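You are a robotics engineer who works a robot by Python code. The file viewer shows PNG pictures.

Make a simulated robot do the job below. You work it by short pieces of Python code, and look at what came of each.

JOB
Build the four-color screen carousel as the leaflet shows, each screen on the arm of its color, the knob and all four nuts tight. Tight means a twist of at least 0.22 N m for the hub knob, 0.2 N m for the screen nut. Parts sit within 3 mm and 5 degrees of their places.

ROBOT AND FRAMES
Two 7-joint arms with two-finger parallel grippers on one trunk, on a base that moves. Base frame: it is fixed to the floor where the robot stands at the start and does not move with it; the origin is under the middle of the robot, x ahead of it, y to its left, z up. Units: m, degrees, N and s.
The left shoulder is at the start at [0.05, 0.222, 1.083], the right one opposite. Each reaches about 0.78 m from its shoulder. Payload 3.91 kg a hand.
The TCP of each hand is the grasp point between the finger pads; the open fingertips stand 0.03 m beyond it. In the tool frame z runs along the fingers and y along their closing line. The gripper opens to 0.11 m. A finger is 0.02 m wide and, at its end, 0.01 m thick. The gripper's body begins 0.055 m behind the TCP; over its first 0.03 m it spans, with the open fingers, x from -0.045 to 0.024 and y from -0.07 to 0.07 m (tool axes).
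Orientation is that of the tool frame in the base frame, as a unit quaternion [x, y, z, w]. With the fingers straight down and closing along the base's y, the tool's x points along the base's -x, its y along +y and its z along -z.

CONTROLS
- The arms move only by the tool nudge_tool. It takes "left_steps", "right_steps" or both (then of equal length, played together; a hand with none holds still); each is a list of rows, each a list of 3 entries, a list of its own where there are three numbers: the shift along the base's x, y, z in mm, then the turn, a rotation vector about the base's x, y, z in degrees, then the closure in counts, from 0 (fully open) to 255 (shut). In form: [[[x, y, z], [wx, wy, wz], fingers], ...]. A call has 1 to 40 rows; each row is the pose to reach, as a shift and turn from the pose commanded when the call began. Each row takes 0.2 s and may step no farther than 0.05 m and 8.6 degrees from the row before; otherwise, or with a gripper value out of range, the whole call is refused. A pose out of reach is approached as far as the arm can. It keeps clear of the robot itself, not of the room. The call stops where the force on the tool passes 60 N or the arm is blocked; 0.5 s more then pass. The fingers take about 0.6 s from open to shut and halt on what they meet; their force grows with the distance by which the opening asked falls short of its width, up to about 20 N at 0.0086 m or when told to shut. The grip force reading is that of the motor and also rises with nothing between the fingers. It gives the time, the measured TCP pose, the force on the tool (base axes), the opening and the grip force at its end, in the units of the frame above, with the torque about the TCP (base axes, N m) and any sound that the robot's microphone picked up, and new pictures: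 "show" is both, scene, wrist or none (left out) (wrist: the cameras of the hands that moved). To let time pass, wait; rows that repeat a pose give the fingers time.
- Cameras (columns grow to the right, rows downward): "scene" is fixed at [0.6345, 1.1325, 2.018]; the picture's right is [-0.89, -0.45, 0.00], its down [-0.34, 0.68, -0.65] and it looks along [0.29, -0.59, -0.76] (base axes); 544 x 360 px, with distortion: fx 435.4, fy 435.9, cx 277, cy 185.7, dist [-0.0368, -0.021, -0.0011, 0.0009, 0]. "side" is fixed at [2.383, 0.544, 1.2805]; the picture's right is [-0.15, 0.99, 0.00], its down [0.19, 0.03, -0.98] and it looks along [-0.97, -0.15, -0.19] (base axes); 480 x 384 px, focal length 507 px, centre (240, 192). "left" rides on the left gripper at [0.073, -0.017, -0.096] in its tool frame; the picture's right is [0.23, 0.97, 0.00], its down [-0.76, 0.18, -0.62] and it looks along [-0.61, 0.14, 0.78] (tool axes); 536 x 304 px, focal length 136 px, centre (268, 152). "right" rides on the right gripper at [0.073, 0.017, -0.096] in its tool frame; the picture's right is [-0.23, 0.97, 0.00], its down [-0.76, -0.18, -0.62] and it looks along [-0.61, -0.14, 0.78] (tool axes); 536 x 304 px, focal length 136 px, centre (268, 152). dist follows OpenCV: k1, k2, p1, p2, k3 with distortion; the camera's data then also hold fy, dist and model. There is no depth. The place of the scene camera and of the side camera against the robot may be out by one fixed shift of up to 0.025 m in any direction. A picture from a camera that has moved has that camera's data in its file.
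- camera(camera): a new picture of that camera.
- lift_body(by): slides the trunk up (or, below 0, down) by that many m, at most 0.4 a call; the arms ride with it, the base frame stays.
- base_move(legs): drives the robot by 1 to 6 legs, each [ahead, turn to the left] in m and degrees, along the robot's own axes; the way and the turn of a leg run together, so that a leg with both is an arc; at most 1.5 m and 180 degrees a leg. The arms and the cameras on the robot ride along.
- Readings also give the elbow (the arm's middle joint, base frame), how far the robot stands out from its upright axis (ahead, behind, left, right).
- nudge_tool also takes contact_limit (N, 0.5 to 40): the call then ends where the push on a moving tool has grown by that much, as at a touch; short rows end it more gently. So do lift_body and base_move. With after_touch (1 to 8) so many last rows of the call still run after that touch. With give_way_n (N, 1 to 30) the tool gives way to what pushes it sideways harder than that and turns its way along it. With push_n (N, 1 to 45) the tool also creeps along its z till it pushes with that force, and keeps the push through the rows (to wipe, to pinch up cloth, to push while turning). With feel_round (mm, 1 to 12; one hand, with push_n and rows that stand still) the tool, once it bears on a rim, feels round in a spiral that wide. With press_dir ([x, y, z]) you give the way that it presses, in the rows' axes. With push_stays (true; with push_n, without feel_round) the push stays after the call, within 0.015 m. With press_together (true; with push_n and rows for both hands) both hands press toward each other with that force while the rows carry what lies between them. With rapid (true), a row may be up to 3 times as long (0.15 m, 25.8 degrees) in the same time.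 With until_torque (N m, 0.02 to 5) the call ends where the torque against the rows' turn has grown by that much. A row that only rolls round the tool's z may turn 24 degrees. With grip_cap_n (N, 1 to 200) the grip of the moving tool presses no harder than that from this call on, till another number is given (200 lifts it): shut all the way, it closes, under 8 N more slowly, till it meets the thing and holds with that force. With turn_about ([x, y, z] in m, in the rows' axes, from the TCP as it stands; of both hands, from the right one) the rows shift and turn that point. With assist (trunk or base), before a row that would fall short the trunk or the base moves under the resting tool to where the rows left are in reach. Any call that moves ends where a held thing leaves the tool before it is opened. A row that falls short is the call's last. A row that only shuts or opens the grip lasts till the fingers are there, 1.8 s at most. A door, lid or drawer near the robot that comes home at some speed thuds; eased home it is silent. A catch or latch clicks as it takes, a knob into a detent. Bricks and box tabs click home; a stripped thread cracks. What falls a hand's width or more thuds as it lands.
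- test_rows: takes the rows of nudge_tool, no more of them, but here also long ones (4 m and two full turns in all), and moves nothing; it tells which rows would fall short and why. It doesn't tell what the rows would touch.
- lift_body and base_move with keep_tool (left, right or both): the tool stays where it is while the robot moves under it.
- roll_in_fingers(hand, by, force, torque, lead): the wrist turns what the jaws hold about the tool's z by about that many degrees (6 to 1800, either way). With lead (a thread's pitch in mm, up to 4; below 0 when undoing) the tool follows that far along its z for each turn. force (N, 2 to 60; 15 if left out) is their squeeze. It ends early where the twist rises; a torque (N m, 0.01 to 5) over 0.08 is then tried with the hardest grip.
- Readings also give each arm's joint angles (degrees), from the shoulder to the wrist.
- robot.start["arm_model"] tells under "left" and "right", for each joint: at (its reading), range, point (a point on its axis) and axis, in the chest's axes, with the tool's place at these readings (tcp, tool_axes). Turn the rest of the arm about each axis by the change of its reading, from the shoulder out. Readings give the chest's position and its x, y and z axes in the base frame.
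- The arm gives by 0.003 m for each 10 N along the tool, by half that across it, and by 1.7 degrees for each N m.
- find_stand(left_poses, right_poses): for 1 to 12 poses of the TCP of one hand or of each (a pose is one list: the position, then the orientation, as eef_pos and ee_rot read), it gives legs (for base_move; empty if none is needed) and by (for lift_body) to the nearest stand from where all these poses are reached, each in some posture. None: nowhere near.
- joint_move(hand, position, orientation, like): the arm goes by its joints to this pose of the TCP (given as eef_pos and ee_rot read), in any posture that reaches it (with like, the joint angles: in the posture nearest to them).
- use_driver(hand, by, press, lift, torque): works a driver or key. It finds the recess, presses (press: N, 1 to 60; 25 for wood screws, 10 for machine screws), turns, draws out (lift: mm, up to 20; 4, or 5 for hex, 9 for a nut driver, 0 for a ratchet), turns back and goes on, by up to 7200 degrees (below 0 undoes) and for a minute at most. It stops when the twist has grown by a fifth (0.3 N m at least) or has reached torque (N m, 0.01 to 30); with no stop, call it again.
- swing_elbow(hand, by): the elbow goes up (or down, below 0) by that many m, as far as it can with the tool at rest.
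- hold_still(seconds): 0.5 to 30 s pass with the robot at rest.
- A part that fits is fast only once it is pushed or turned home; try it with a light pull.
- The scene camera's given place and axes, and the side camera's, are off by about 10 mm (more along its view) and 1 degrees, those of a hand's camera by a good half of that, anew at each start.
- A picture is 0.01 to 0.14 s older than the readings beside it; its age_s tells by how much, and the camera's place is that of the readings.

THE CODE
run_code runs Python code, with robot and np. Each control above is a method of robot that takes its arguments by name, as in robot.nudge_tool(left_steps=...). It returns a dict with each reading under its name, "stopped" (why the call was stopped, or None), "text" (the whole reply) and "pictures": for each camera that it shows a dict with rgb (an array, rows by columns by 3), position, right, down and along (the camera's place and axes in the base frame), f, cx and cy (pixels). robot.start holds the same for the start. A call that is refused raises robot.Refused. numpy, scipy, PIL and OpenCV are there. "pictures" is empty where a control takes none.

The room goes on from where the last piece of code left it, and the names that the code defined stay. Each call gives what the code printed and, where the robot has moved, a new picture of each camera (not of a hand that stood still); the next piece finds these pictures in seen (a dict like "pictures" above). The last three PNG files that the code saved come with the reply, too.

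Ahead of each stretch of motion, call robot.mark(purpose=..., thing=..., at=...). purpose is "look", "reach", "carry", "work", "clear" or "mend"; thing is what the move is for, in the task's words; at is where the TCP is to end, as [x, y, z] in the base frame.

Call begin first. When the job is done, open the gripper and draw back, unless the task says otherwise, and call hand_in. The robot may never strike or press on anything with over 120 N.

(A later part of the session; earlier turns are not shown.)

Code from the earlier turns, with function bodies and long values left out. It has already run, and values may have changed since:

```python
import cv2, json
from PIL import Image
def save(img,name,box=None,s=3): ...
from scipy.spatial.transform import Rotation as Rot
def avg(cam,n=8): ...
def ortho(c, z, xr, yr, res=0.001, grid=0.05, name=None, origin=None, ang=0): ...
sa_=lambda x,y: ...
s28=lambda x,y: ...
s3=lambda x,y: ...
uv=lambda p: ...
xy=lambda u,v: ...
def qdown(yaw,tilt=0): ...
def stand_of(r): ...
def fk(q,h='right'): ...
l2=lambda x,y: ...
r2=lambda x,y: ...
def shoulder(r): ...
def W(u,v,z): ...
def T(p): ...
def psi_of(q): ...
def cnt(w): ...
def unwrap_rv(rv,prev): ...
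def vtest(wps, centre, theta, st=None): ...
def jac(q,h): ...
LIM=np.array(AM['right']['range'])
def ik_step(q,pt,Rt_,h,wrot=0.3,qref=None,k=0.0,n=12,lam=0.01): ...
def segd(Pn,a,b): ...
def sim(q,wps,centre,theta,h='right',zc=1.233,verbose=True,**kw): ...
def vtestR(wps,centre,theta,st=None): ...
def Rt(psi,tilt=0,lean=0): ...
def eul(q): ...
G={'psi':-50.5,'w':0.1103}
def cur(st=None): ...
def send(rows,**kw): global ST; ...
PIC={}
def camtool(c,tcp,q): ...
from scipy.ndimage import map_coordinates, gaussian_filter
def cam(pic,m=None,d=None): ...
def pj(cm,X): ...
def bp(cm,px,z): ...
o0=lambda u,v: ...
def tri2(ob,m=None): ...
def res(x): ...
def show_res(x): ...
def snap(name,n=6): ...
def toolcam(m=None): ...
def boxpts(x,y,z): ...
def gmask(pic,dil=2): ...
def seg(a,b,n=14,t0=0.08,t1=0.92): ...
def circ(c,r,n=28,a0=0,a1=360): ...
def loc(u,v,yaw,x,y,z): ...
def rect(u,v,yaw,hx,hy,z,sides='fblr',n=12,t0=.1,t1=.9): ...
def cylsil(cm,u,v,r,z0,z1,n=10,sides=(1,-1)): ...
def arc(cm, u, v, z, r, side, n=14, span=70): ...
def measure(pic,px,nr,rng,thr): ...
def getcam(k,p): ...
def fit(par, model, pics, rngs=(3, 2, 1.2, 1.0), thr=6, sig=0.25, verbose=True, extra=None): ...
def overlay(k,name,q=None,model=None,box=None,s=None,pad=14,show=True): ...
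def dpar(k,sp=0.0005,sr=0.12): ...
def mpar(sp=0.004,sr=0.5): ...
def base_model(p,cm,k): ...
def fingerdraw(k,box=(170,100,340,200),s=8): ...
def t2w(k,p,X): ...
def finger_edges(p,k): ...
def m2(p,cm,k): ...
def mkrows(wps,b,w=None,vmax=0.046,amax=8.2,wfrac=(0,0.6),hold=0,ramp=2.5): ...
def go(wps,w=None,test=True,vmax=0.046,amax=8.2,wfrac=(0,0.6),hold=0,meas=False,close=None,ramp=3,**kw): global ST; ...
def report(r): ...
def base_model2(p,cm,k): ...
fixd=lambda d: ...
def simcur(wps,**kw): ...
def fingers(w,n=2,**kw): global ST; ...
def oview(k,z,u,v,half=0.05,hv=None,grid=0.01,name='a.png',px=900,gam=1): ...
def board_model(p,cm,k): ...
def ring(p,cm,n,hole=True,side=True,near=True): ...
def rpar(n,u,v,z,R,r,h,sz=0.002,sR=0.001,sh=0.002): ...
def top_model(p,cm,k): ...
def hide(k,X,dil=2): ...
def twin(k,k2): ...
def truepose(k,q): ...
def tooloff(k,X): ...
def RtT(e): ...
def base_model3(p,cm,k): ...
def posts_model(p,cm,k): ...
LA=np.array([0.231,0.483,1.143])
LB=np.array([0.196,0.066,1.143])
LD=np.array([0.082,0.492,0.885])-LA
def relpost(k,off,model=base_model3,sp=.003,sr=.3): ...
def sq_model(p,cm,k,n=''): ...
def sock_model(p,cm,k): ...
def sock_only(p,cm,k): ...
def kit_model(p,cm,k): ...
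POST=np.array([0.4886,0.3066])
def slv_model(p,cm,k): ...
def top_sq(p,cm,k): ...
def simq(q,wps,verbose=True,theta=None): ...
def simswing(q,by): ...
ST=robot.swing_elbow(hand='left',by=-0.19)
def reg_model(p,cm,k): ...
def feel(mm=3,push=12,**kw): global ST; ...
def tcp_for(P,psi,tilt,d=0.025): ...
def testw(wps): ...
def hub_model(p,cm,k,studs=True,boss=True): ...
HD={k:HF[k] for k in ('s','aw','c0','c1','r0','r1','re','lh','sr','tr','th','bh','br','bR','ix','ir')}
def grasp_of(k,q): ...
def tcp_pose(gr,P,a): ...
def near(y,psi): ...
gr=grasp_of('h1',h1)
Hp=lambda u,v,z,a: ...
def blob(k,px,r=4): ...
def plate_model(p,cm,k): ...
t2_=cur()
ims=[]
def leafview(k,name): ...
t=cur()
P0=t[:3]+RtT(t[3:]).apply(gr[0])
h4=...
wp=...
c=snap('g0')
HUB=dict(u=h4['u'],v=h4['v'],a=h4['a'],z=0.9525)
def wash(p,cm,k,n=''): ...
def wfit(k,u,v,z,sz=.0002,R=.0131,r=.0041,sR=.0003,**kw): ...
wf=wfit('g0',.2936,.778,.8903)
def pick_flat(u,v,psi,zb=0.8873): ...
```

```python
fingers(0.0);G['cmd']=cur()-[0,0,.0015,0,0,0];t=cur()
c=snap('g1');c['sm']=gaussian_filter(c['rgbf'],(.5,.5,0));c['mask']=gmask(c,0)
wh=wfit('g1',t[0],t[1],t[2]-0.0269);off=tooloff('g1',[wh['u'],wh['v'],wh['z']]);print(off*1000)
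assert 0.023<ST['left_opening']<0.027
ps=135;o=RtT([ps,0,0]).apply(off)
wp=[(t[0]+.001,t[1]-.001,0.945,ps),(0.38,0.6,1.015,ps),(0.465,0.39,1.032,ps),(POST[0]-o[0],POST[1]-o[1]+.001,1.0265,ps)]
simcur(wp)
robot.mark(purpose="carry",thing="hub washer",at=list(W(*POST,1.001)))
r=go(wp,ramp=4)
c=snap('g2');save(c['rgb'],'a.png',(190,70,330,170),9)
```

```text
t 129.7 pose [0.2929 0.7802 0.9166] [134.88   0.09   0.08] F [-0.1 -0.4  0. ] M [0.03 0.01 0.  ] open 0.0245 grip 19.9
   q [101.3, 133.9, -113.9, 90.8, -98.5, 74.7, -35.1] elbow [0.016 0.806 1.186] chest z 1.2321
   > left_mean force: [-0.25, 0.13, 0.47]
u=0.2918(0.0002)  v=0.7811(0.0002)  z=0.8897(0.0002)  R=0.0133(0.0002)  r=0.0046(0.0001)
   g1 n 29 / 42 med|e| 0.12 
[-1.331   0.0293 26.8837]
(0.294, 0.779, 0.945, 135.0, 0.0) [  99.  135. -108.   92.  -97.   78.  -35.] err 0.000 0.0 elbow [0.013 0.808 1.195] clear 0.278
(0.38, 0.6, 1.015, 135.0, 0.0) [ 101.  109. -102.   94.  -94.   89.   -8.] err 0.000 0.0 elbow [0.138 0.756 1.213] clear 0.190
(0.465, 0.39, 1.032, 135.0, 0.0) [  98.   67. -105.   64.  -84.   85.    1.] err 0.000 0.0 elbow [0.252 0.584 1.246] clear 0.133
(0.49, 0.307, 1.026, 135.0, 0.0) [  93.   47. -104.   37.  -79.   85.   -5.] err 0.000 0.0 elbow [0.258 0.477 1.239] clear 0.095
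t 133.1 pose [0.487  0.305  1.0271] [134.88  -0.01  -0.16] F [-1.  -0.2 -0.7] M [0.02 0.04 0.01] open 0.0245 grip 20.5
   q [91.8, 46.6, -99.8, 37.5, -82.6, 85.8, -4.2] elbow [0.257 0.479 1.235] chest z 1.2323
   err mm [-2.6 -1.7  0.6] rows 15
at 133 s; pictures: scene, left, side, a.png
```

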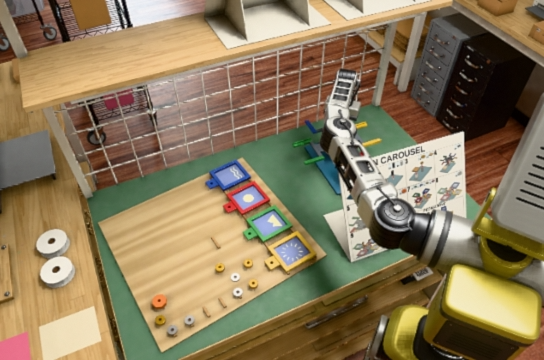

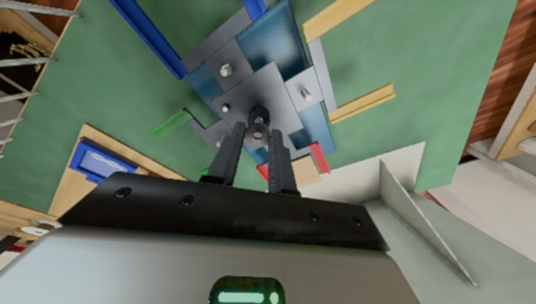

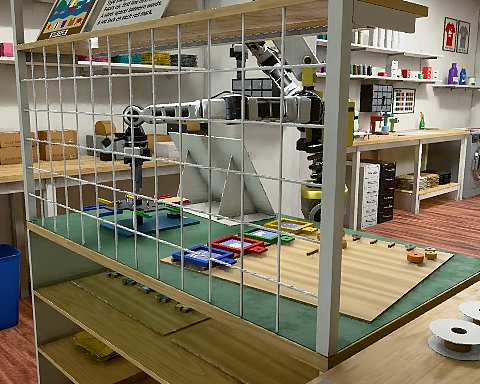

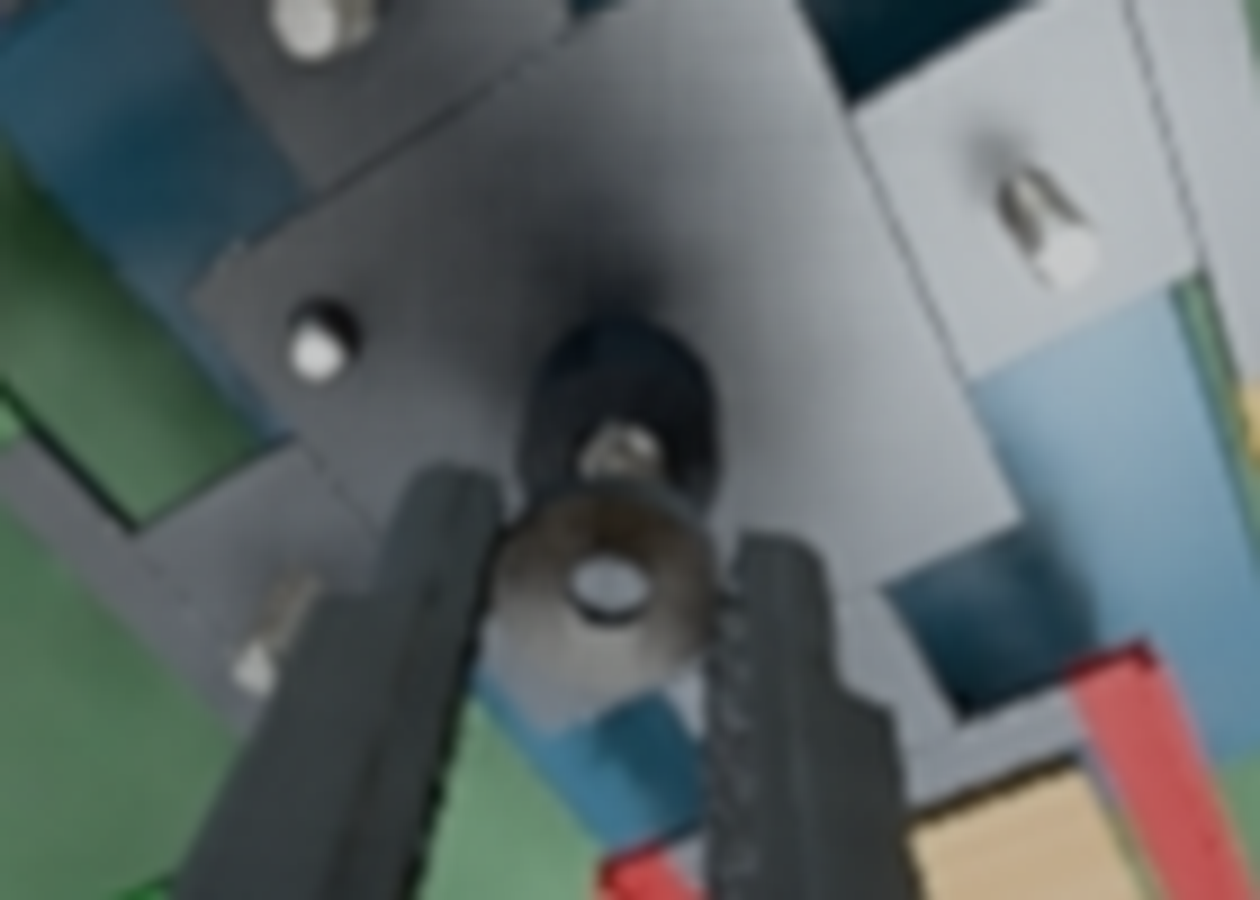

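```python
def held_ring(k,off,R=.0131,r=.0042,show=None,dil=0):
    t=cur();twin(k,k+'h');PIC[k+'h']['mask']=gmask(PIC[k],dil);f=t[:3]+RtT(t[3:]).apply(off)
    wh=wfit(k+'h',*f,R=R,r=r,sR=.0001,rngs=(2,1.5,1.2,1));im=overlay(k+'h',None,box=(236,112,280,156),s=12)
    return tooloff(k+'h',[wh['u'],wh['v'],wh['z']]),im
def locate_hub(k,model=None,sr=0.004,**kw):
    t=cur()
    q=fit(dict(u=(HUB['u'],.003),v=(HUB['v'],.003),a=(HUB['a'],.5),z=(HUB['z'],.002),rx=(0,sr),ry=(0,sr),**fixd(HD)),model or (lambda p,cm,k:hub_model(p,cm,k,boss=False)+[arc(cm,p['u'],p['v'],p['z'],.014,-1,12,70)]),[k],thr=5,**kw)
    Rh=Rot.from_rotvec([q['rx'],q['ry'],0])*Rot.from_euler('z',q['a'],degrees=True)
    return q,lambda x,y,z:np.array([q['u'],q['v'],q['z']])+Rh.apply([x,y,z])
off2,im=held_ring('g2',off);print(off*1000,off2*1000);Image.fromarray(im).save('b.png')
hide('g2',t2w('g2',{},np.vstack([circ(off,.0135)[0],circ(off+[0,0,.003],.0135)[0]])),1)
q,HP=locate_hub('g2');overlay('g2','a.png',box=(110,0,420,200))
t=cur();f=t[:3]+RtT(t[3:]).apply(off2);print('tip',HP(0,0,.036),'washer',f,'shift mm',(HP(0,0,.036)-f)*1000)
```

```text
u=0.4869(0.0002)  v=0.3051(0.0002)  z=1.0002(0.0002)  R=0.0132(0.0001)  r=0.0041(0.0001)
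   g2h n 15 / 42 med|e| 0.13 
[-1.331   0.0293 26.8837] [-0.1597  0.0274 26.8609]
u=0.4878(0.0000)  v=0.3050(0.0000)  a=-2.7181(0.0260)  z=0.9533(0.0001)  rx=0.0003(0.0011)  ry=0.0051(0.0013)
   g2 n 185 / 314 med|e| 0.23 
tip [0.488  0.305  0.9893] washer [0.4869 0.3051 1.0002] shift mm [  1.0818  -0.0891 -10.9505]
at 133 s; pictures: b.png, a.png
```

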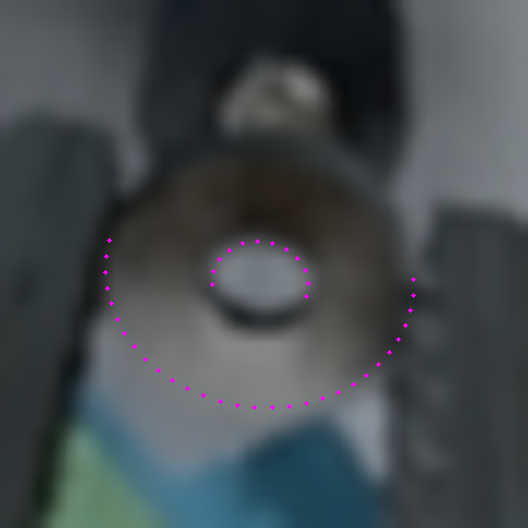

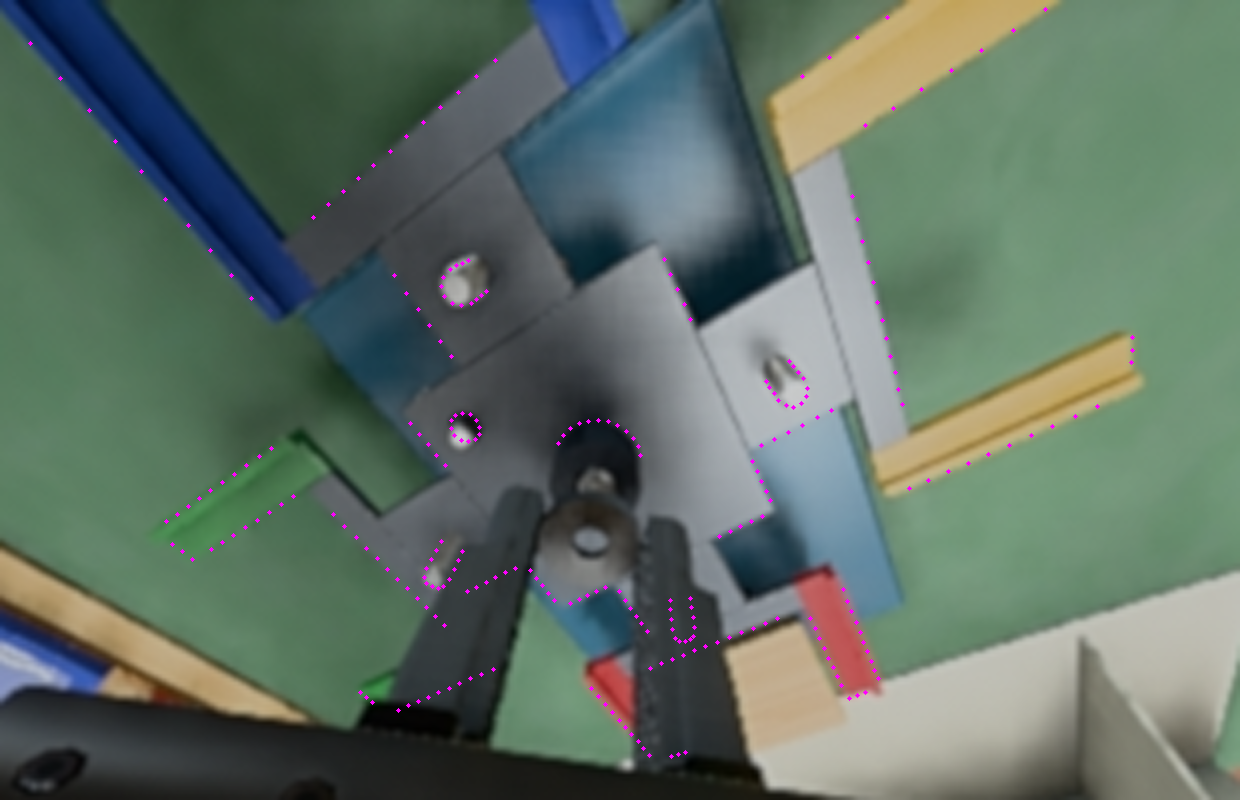

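```python
u_,v_=t[0]+0.0013,t[1]-0.0003
r=go([(u_,v_,1.022,135),(u_,v_,0.998,135)],vmax=0.0035,meas=True,contact_limit=4,ramp=1.5)
c=snap('g3');save(c['rgb'],'a.png',(190,70,330,170),9)
```

```text
t 134.6 pose [0.4894 0.3066 1.0191] [135.04  -0.01  -0.16] F [-0.9 -0.3 -0.1] M [-0.024  0.032  0.01 ] open 0.0245 grip 20.4
   q [90.7, 45.9, -99.7, 36.1, -82.4, 85.0, -4.9] elbow [0.259 0.474 1.229] chest z 1.2323
   > stopped in row 5 (left hand): the force on the tool changed by as much as was asked; the commanded pose now lies on the row's line, as far along as the tool got
   err mm [ 1.1  1.9 21.1] rows 10
at 135 s; pictures: scene, left, side, a.png
```

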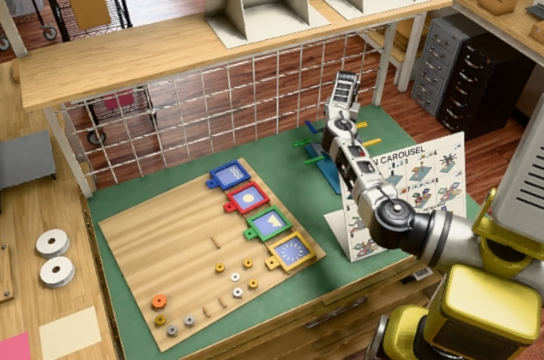

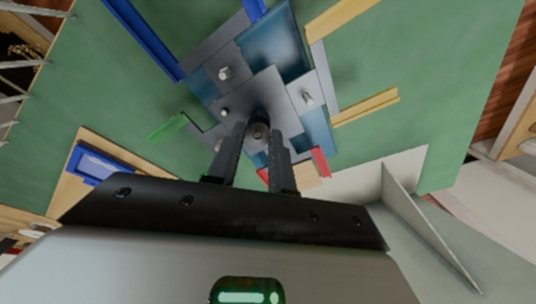

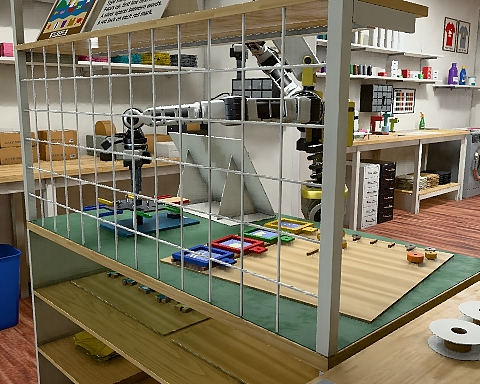

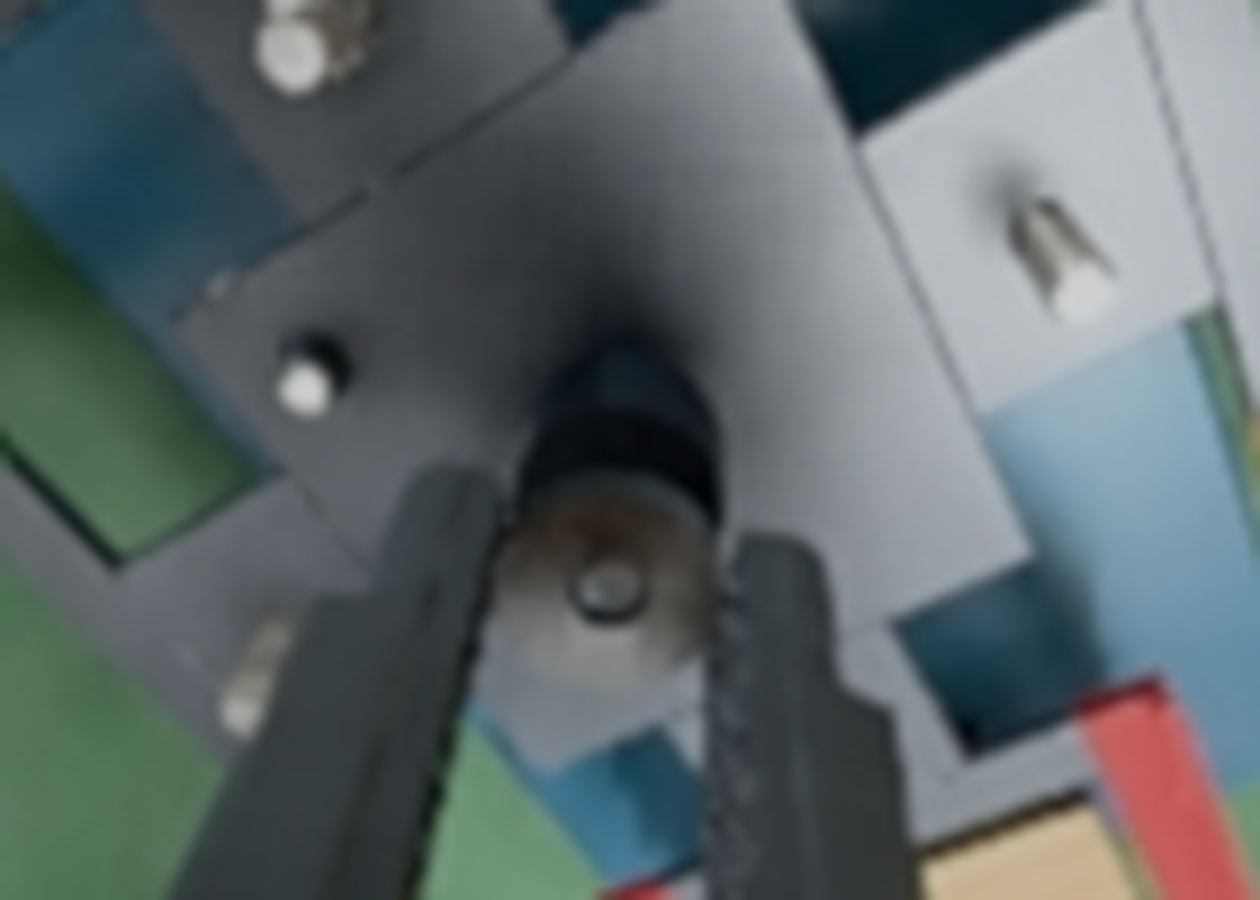

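```python
t=cur()
r=go([(t[0],t[1],0.998,135)],vmax=0.0035,meas=True,contact_limit=7,ramp=1.5)
c=snap('g4');save(c['rgb'],'a.png',(190,70,330,170),9)
```

```text
t 136.3 pose [0.4877 0.3059 1.0011] [135.04  -0.     0.  ] F [-2.9  2.1  5. ] M [0.037 0.116 0.   ] open 0.0245 grip 20.6
   q [88.4, 45.3, -99.3, 34.7, -82.0, 83.2, -5.6] elbow [0.259 0.473 1.22 ] chest z 1.2314
   err mm [-1.7 -0.6  3.1] rows 7
at 136 s; pictures: scene, left, side, a.png
```

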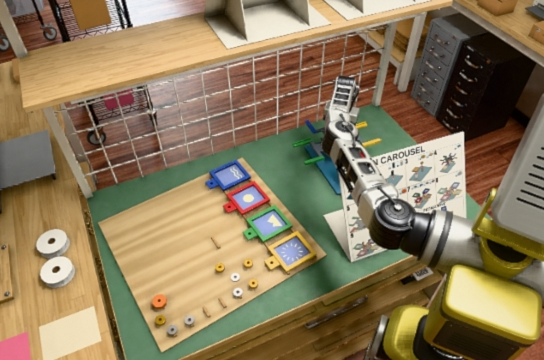

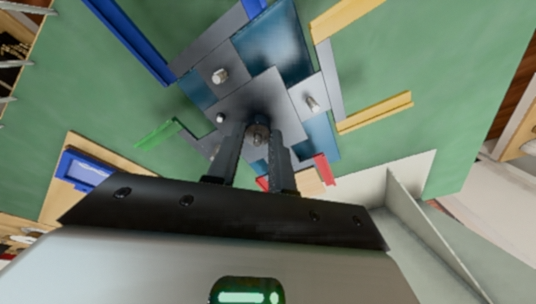

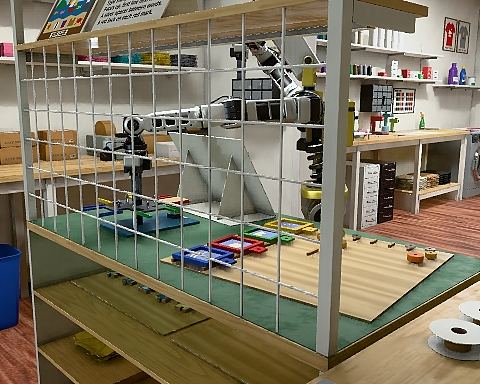

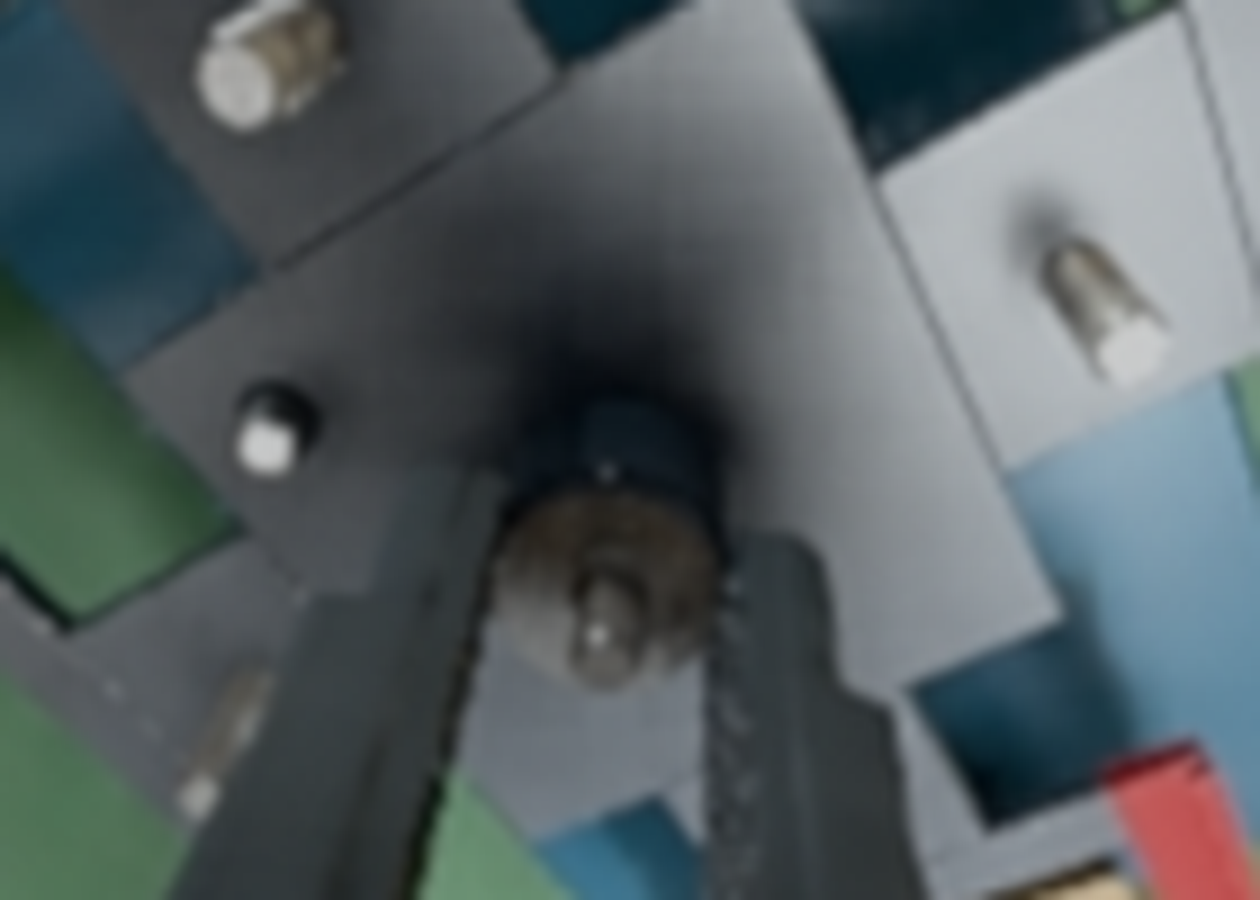

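```python
def poly_model(p,cm,k,n=8,hole=True):
    u,v,a,z,ap,h=[p[x] for x in('u','v','a','z','ap','h')];E=[];e=ap*np.tan(np.pi/n)
    key='vis%d'%n
    if key not in PIC[k]: PIC[k][key]=[loc(0,0,-(a+360/n*j),cm[0][0]-u,cm[0][1]-v,0)[0]-ap for j in range(n)]
    for j in range(n):
        A=a+360/n*j;vis=PIC[k][key][j]
        if vis<0 or vis>0.03: E.append(seg(loc(u,v,A,ap,-e,z),loc(u,v,A,ap,e,z),5,.2,.8))
        if vis>0.03 and h>0: E.append(seg(loc(u,v,A,ap,-e,z-h),loc(u,v,A,ap,e,z-h),5,.2,.8))
    if hole: E.append(circ((u,v,z),p['r'],10))
    return E
ims=[oview(k,.9073,.195,1.044,0.035,grid=0.01,name=None,px=450)[:450,:450] for k in('w0','w1','t1','h0')]
Image.fromarray(np.vstack([np.hstack(ims[:2]),np.hstack(ims[2:])])).save('a.png')
Dn=avg('side',8);save(Dn['rgb'],'b.png',(400,240,445,272),24)
print(testw([(0.488,0.306,1.03,135),(0.36,0.64,1.02,160),(0.195,1.044,0.96,200),(0.195,1.044,0.93,200),(0.195,1.044,0.925,200),(0.195,1.044,0.92,200)]))
```

```text
every row is in reach
at 136 s; pictures: scene, side, a.png, b.png
```

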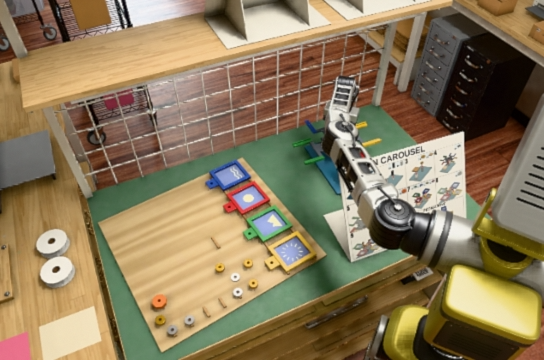

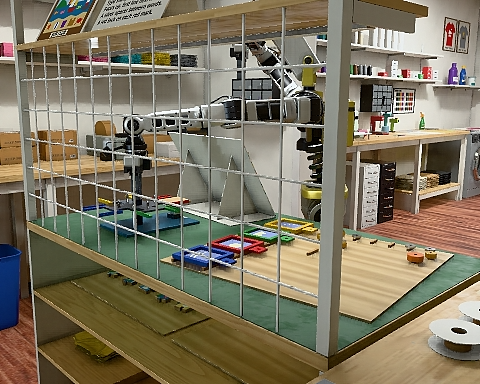

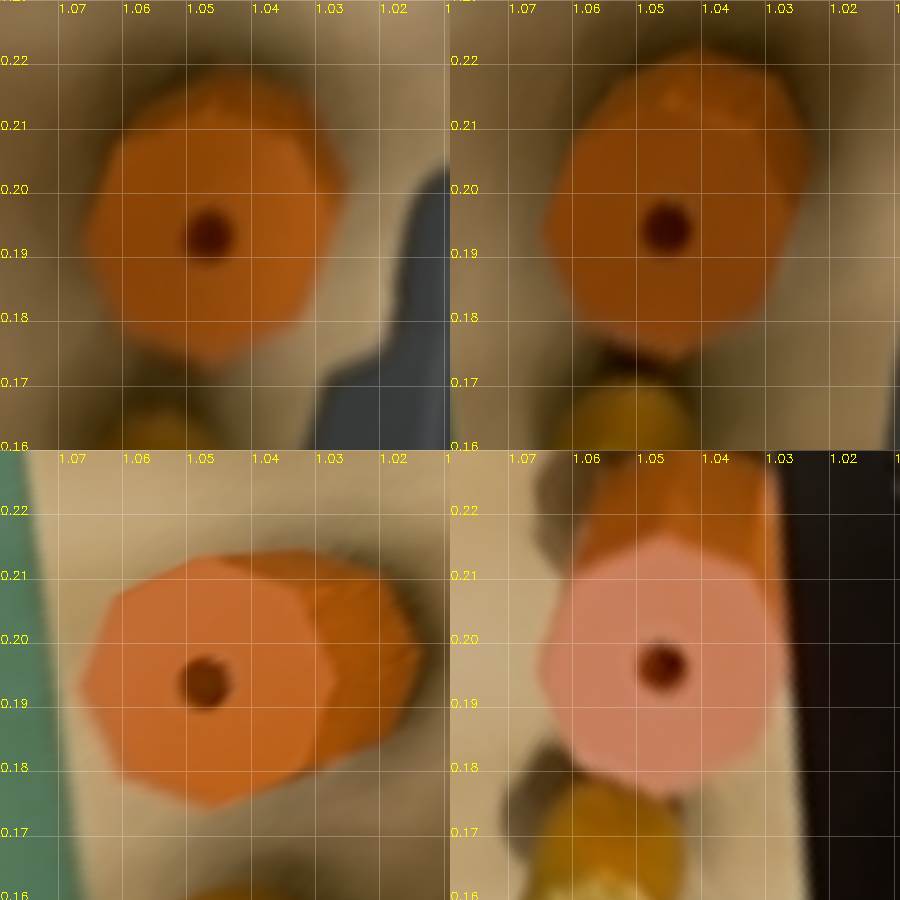

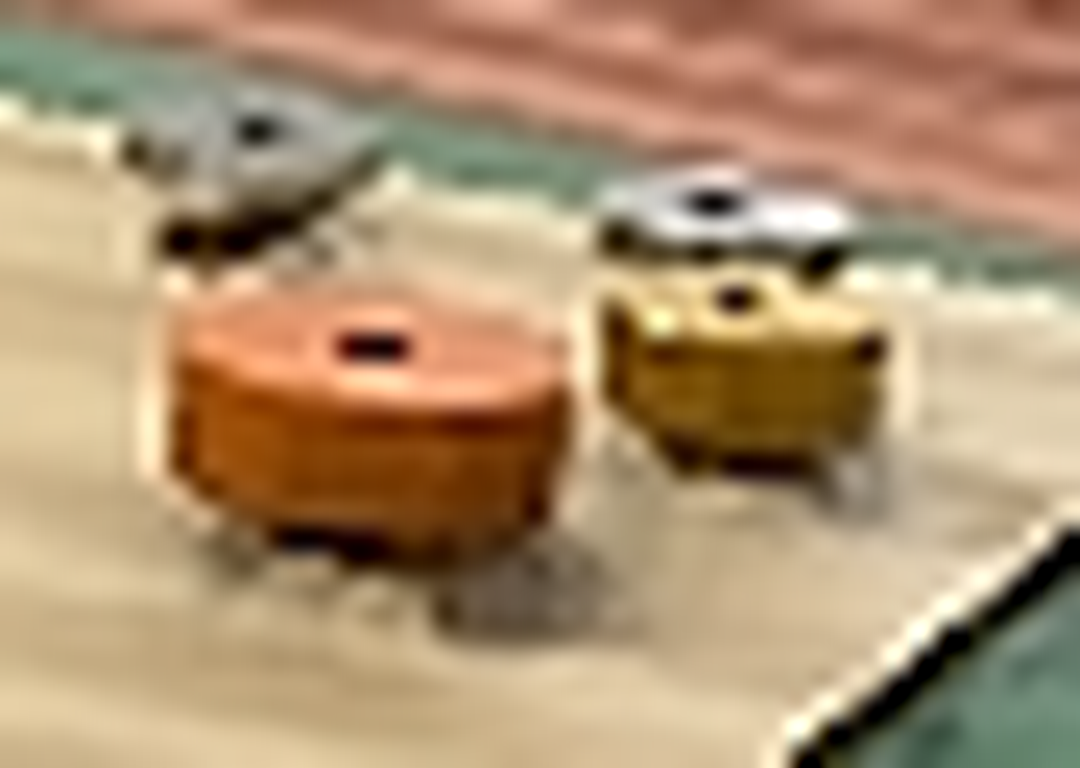

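```python
save(PIC['g0']['rgb'],'a.png',s=2.5)
print(T(PIC['g0']['tcp']),eul(PIC['g0']['q']),T(PIC['g1']['tcp']))
```

```text
[0.294  0.78   0.9391] [135.0419  -0.0107  -0.1617] [0.2929 0.7802 0.9166]
at 136 s; pictures: a.png
```

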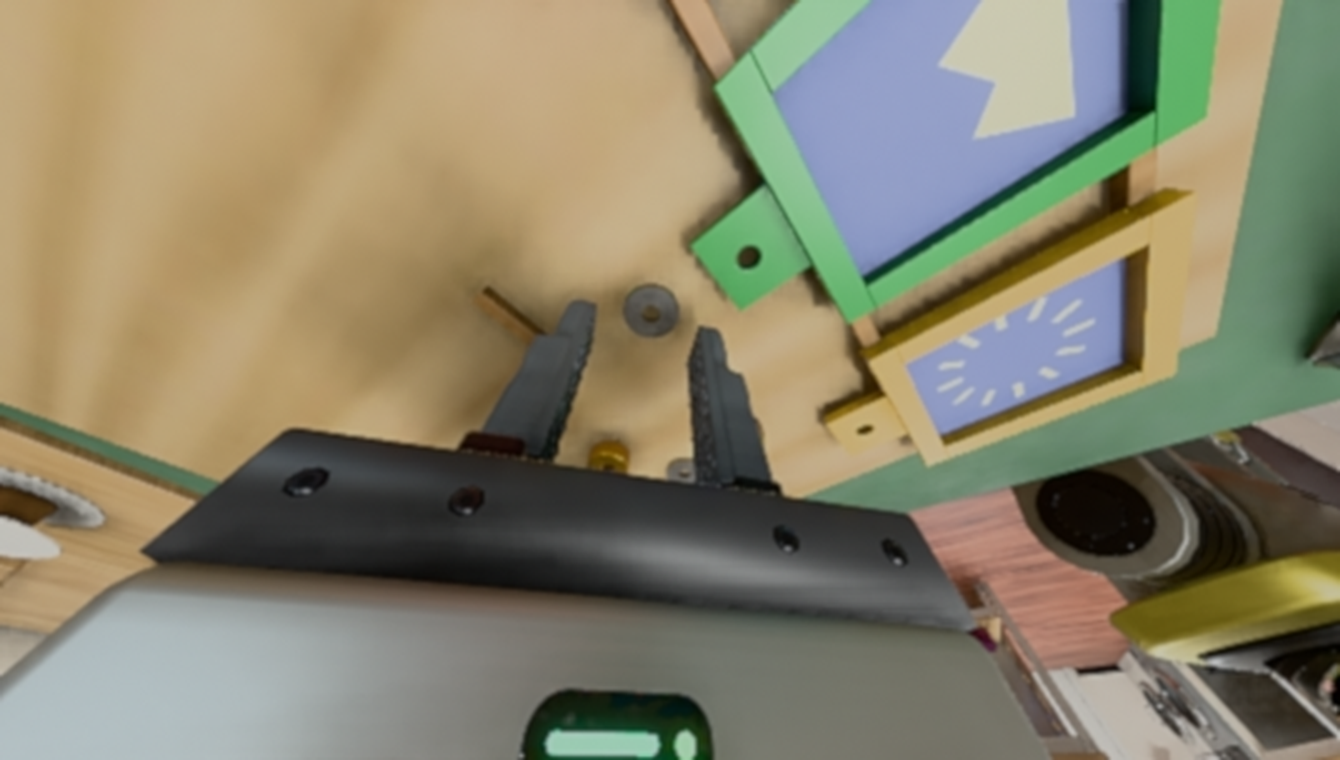

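```python
sc_=avg('scene',6);save(sc_['rgb'],'a.png',s=2.5)
for k in ['s0','s1','w0','w1','t0','t1','t2','h0','h1','b0','b1','g0','g1','g2']:
    print(k,T(PIC[k]['tcp']).round(3),eul(PIC[k]['q']).round(0))
oview('t0',0.9,0.2,0.92,0.2,grid=0.05,name='b.png')
oview('s0',0.9,0.2,0.92,0.2,grid=0.05,name='c.png')
```

```text
s0 [0.231 0.913 0.995] [180.   0.   1.]
s1 [0.235 0.917 0.944] [180.   0.  -0.]
w0 [0.225 0.976 0.985] [189.   0.   0.]
w1 [0.225 0.973 0.94 ] [189.   0.   0.]
t0 [0.157 0.911 0.965] [160.  -0.  -0.]
t1 [0.154 0.919 0.926] [161.  -0.   0.]
t2 [0.331 0.759 1.002] [168.   0.  -0.]
h0 [0.411 0.967 0.961] [-135.  -24.   -1.]
h1 [0.415 0.965 0.929] [-135.  -25.    0.]
b0 [0.318 0.837 0.95 ] [185.   0.   0.]
b1 [0.318 0.835 0.922] [185.  -0.  -0.]
g0 [0.294 0.78  0.939] [135.  -0.  -0.]
g1 [0.293 0.78  0.917] [135.   0.   0.]
g2 [0.487 0.305 1.027] [135.  -0.  -0.]
at 136 s; pictures: a.png, b.png, c.png
```

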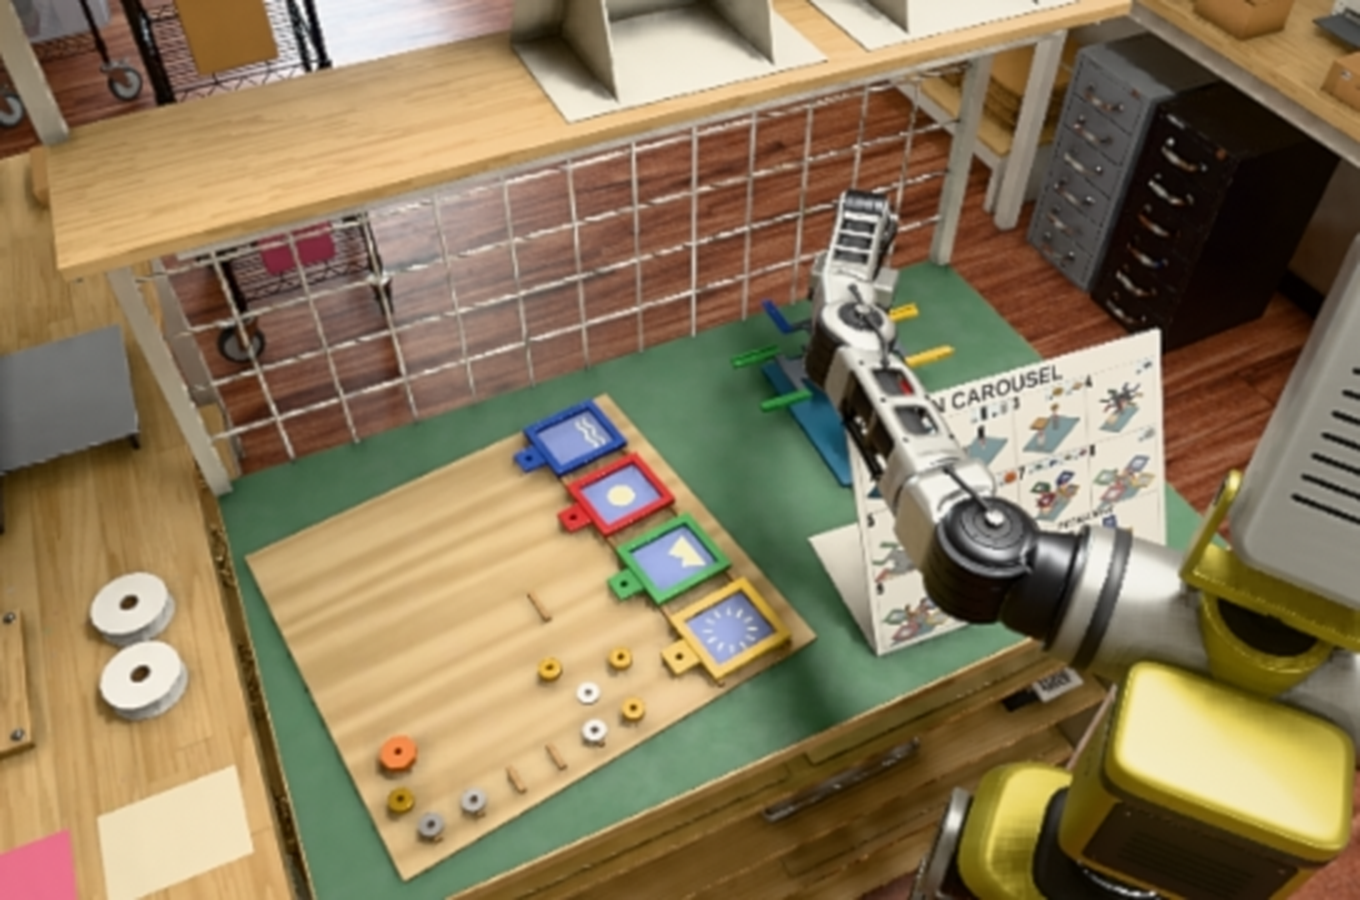

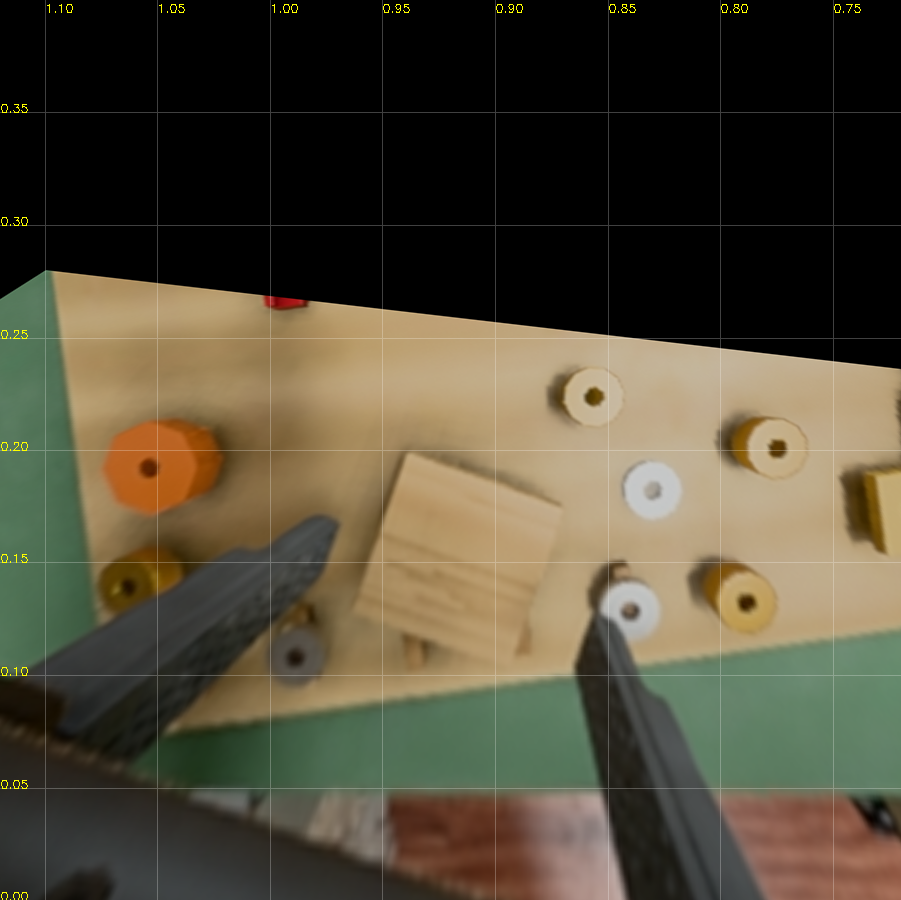

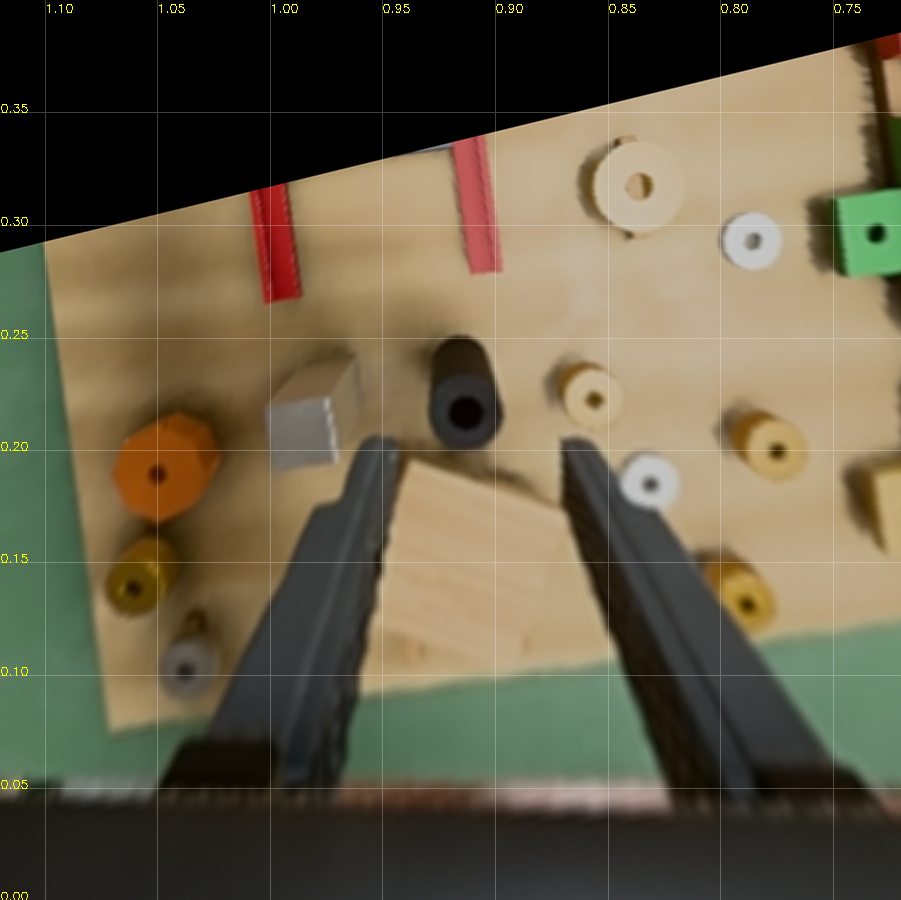

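```python
q=simcur([(0.4877,0.3059,1.03,135),(0.42,0.55,1.03,160),(0.30,0.82,1.0,185),(0.1945,1.046,0.955,202.5),(0.1945,1.046,0.9235,202.5)])
print()
q2=simq(q,[(0.1945,1.046,0.96,202.5),(0.30,0.82,1.02,220),(0.42,0.55,1.04,250),(0.488,0.306,1.04,270),(0.488,0.306,1.01,270)])
print(testw([(0.4877,0.3059,1.03,135),(0.42,0.55,1.03,160),(0.30,0.82,1.0,185),(0.1945,1.046,0.955,202.5),(0.1945,1.046,0.92,202.5)]))
```

```text
(0.488, 0.306, 1.03, 135.0, 0.0) [ 92.  47. -99.  37. -83.  86.  -5.] err 0.000 0.0 elbow [0.256 0.477 1.236] clear 0.092
(0.42, 0.55, 1.03, 160.0, 0.0) [  99.   96. -100.   84.  -91.   89.   19.] err 0.000 0.0 elbow [0.184 0.716 1.226] clear 0.098
(0.3, 0.82, 1.0, 185.0, 0.0) [ 97. 135. -97.  86. -95.  88.   7.] err 0.000 0.0 elbow [0.012 0.81  1.204] clear 0.188
(0.194, 1.046, 0.955, 202.5, 0.0) [ 105.  127. -101.   19.  -94.   82.  -34.] err 0.000 0.0 elbow [0.052 0.798 1.186] clear 0.273
(0.194, 1.046, 0.924, 202.5, 0.0) [ 112.  123. -105.    8.  -96.   79.  -40.] err 0.002 0.2 elbow [0.079 0.785 1.172] clear 0.264

(0.194, 1.046, 0.96, 202.5, 0.0) [ 107.  119. -102.    2.  -93.   82.  -43.] err 0.002 0.3 elbow [0.093 0.782 1.191] clear 0.263
(0.3, 0.82, 1.02, 220.0, 0.0) [ 136.   95. -117.    2. -109.   99.   -1.] err 0.094 11.3 elbow [0.192 0.705 1.221] clear 0.213
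(0.42, 0.55, 1.04, 250.0, 0.0) [ 157.  102. -144.   84. -103.  101.  108.] err 0.000 0.0 elbow [0.184 0.708 1.178] clear 0.173
(0.488, 0.306, 1.04, 270.0, 0.0) [ 105.   42. -137.   37.  -53.   78.  127.] err 0.000 0.0 elbow [0.251 0.464 1.277] clear 0.129
(0.488, 0.306, 1.01, 270.0, 0.0) [ 101.   42. -137.   36.  -52.   75.  126.] err 0.000 0.0 elbow [0.252 0.461 1.262] clear 0.116
every row is in reach
at 136 s; pictures: scene, side
```

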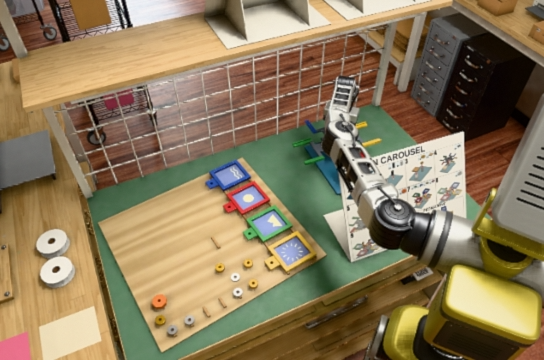

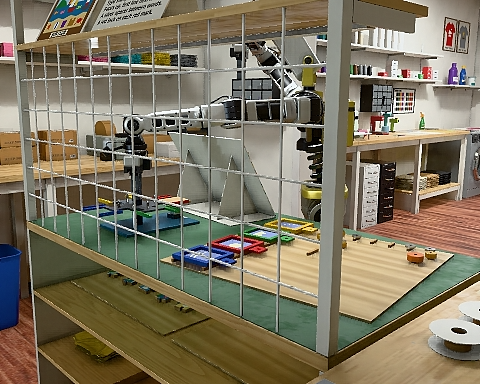

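```python
print(LIM)
q=simcur([(0.4877,0.3059,1.03,135),(0.42,0.55,1.04,160),(0.30,0.82,1.04,185),(0.1945,1.046,1.04,202.5),(0.1945,1.046,1.0085,202.5)])
print()
for pe in (250,290):
    q2=simq(q,[(0.24,0.97,1.04,207),(0.32,0.80,1.04,220),(0.42,0.55,1.04,(pe+220)/2),(0.488,0.306,1.04,pe),(0.488,0.306,1.01,pe),(0.488,0.306,1.005,180),(0.488,0.306,1.005,90),(0.488,0.306,1.005,10)]);print()
print(testw([(0.4877,0.3059,1.03,135),(0.42,0.55,1.04,160),(0.30,0.82,1.04,185),(0.1945,1.046,1.04,202.5)]))
```

```text
[[ -66.  170.]
 [ -23.  147.]
 [-147.  147.]
 [   2.  144.]
 [-164.  164.]
 [-115.  115.]
 [-172.  172.]]
(0.488, 0.306, 1.03, 135.0, 0.0) [ 92.  47. -99.  37. -83.  86.  -5.] err 0.000 0.0 elbow [0.256 0.477 1.236] clear 0.092
(0.42, 0.55, 1.04, 160.0, 0.0) [100.  96. -99.  84. -91.  91.  19.] err 0.000 0.0 elbow [0.184 0.716 1.226] clear 0.098
(0.3, 0.82, 1.04, 185.0, 0.0) [ 99. 135. -90.  86. -97.  96.   7.] err 0.000 0.0 elbow [0.013 0.81  1.201] clear 0.191
(0.194, 1.046, 1.04, 202.5, 0.0) [ 93. 130. -84.  28. -98.  92. -29.] err 0.000 0.0 elbow [0.032 0.807 1.223] clear 0.279
(0.194, 1.046, 1.008, 202.5, 0.0) [  98.  130.  -88.   27. -100.   89.  -30.] err 0.000 0.0 elbow [0.034 0.806 1.206] clear 0.277

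(0.24, 0.97, 1.04, 207.0, 0.0) [ 97. 137. -86.  58. -99.  95.  -2.] err 0.000 0.0 elbow [-0.001  0.813  1.209] clear 0.279
(0.32, 0.8, 1.04, 220.0, 0.0) [102. 131. -91.  86. -98.  98.  45.] err 0.000 0.0 elbow [0.033 0.805 1.195] clear 0.277
(0.42, 0.55, 1.04, 235.0, 0.0) [ 105.   96. -104.   84.  -92.   91.   94.] err 0.000 0.0 elbow [0.184 0.716 1.223] clear 0.184
(0.488, 0.306, 1.04, 250.0, 0.0) [  95.   46. -105.   37.  -79.   86.  110.] err 0.000 0.0 elbow [0.256 0.477 1.246] clear 0.101
(0.488, 0.306, 1.01, 250.0, 0.0) [  92.   46. -105.   36.  -78.   83.  110.] err 0.000 0.0 elbow [0.256 0.475 1.232] clear 0.089
(0.488, 0.306, 1.005, 180.0, 0.0) [  90.   46. -103.   36.  -80.   83.   40.] err 0.000 0.0 elbow [0.256 0.474 1.228] clear 0.085
(0.488, 0.306, 1.005, 90.0, 0.0) [  89.   46. -101.   36.  -81.   83.  -50.] err 0.000 0.0 elbow [0.256 0.475 1.226] clear 0.083
(0.488, 0.306, 1.005, 10.0, 0.0) [  89.   46.  -99.   36.  -82.   84. -130.] err 0.000 0.0 elbow [0.256 0.475 1.224] clear 0.082

(0.24, 0.97, 1.04, 207.0, 0.0) [ 97. 137. -86.  58. -99.  95.  -2.] err 0.000 0.0 elbow [-0.001  0.813  1.209] clear 0.279
(0.32, 0.8, 1.04, 220.0, 0.0) [102. 131. -91.  86. -98.  98.  45.] err 0.000 0.0 elbow [0.033 0.805 1.195] clear 0.277
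(0.42, 0.55, 1.04, 255.0, 0.0) [ 106.   96. -104.   84.  -92.   91.  114.] err 0.000 0.0 elbow [0.184 0.716 1.223] clear 0.184
(0.488, 0.306, 1.04, 290.0, 0.0) [  95.   46. -106.   37.  -78.   86.  150.] err 0.000 0.0 elbow [0.256 0.477 1.247] clear 0.102
(0.488, 0.306, 1.01, 290.0, 0.0) [  92.   46. -106.   36.  -78.   83.  150.] err 0.000 0.0 elbow [0.256 0.475 1.233] clear 0.090
(0.488, 0.306, 1.005, 180.0, 0.0) [  90.   46. -103.   36.  -80.   83.   40.] err 0.000 0.0 elbow [0.256 0.474 1.228] clear 0.085
(0.488, 0.306, 1.005, 90.0, 0.0) [  89.   46. -100.   36.  -81.   83.  -50.] err 0.000 0.0 elbow [0.256 0.475 1.226] clear 0.083
(0.488, 0.306, 1.005, 10.0, 0.0) [  89.   46.  -99.   36.  -83.   84. -130.] err 0.000 0.0 elbow [0.256 0.475 1.224] clear 0.082

every row is in reach
at 136 s; pictures: scene, side
```

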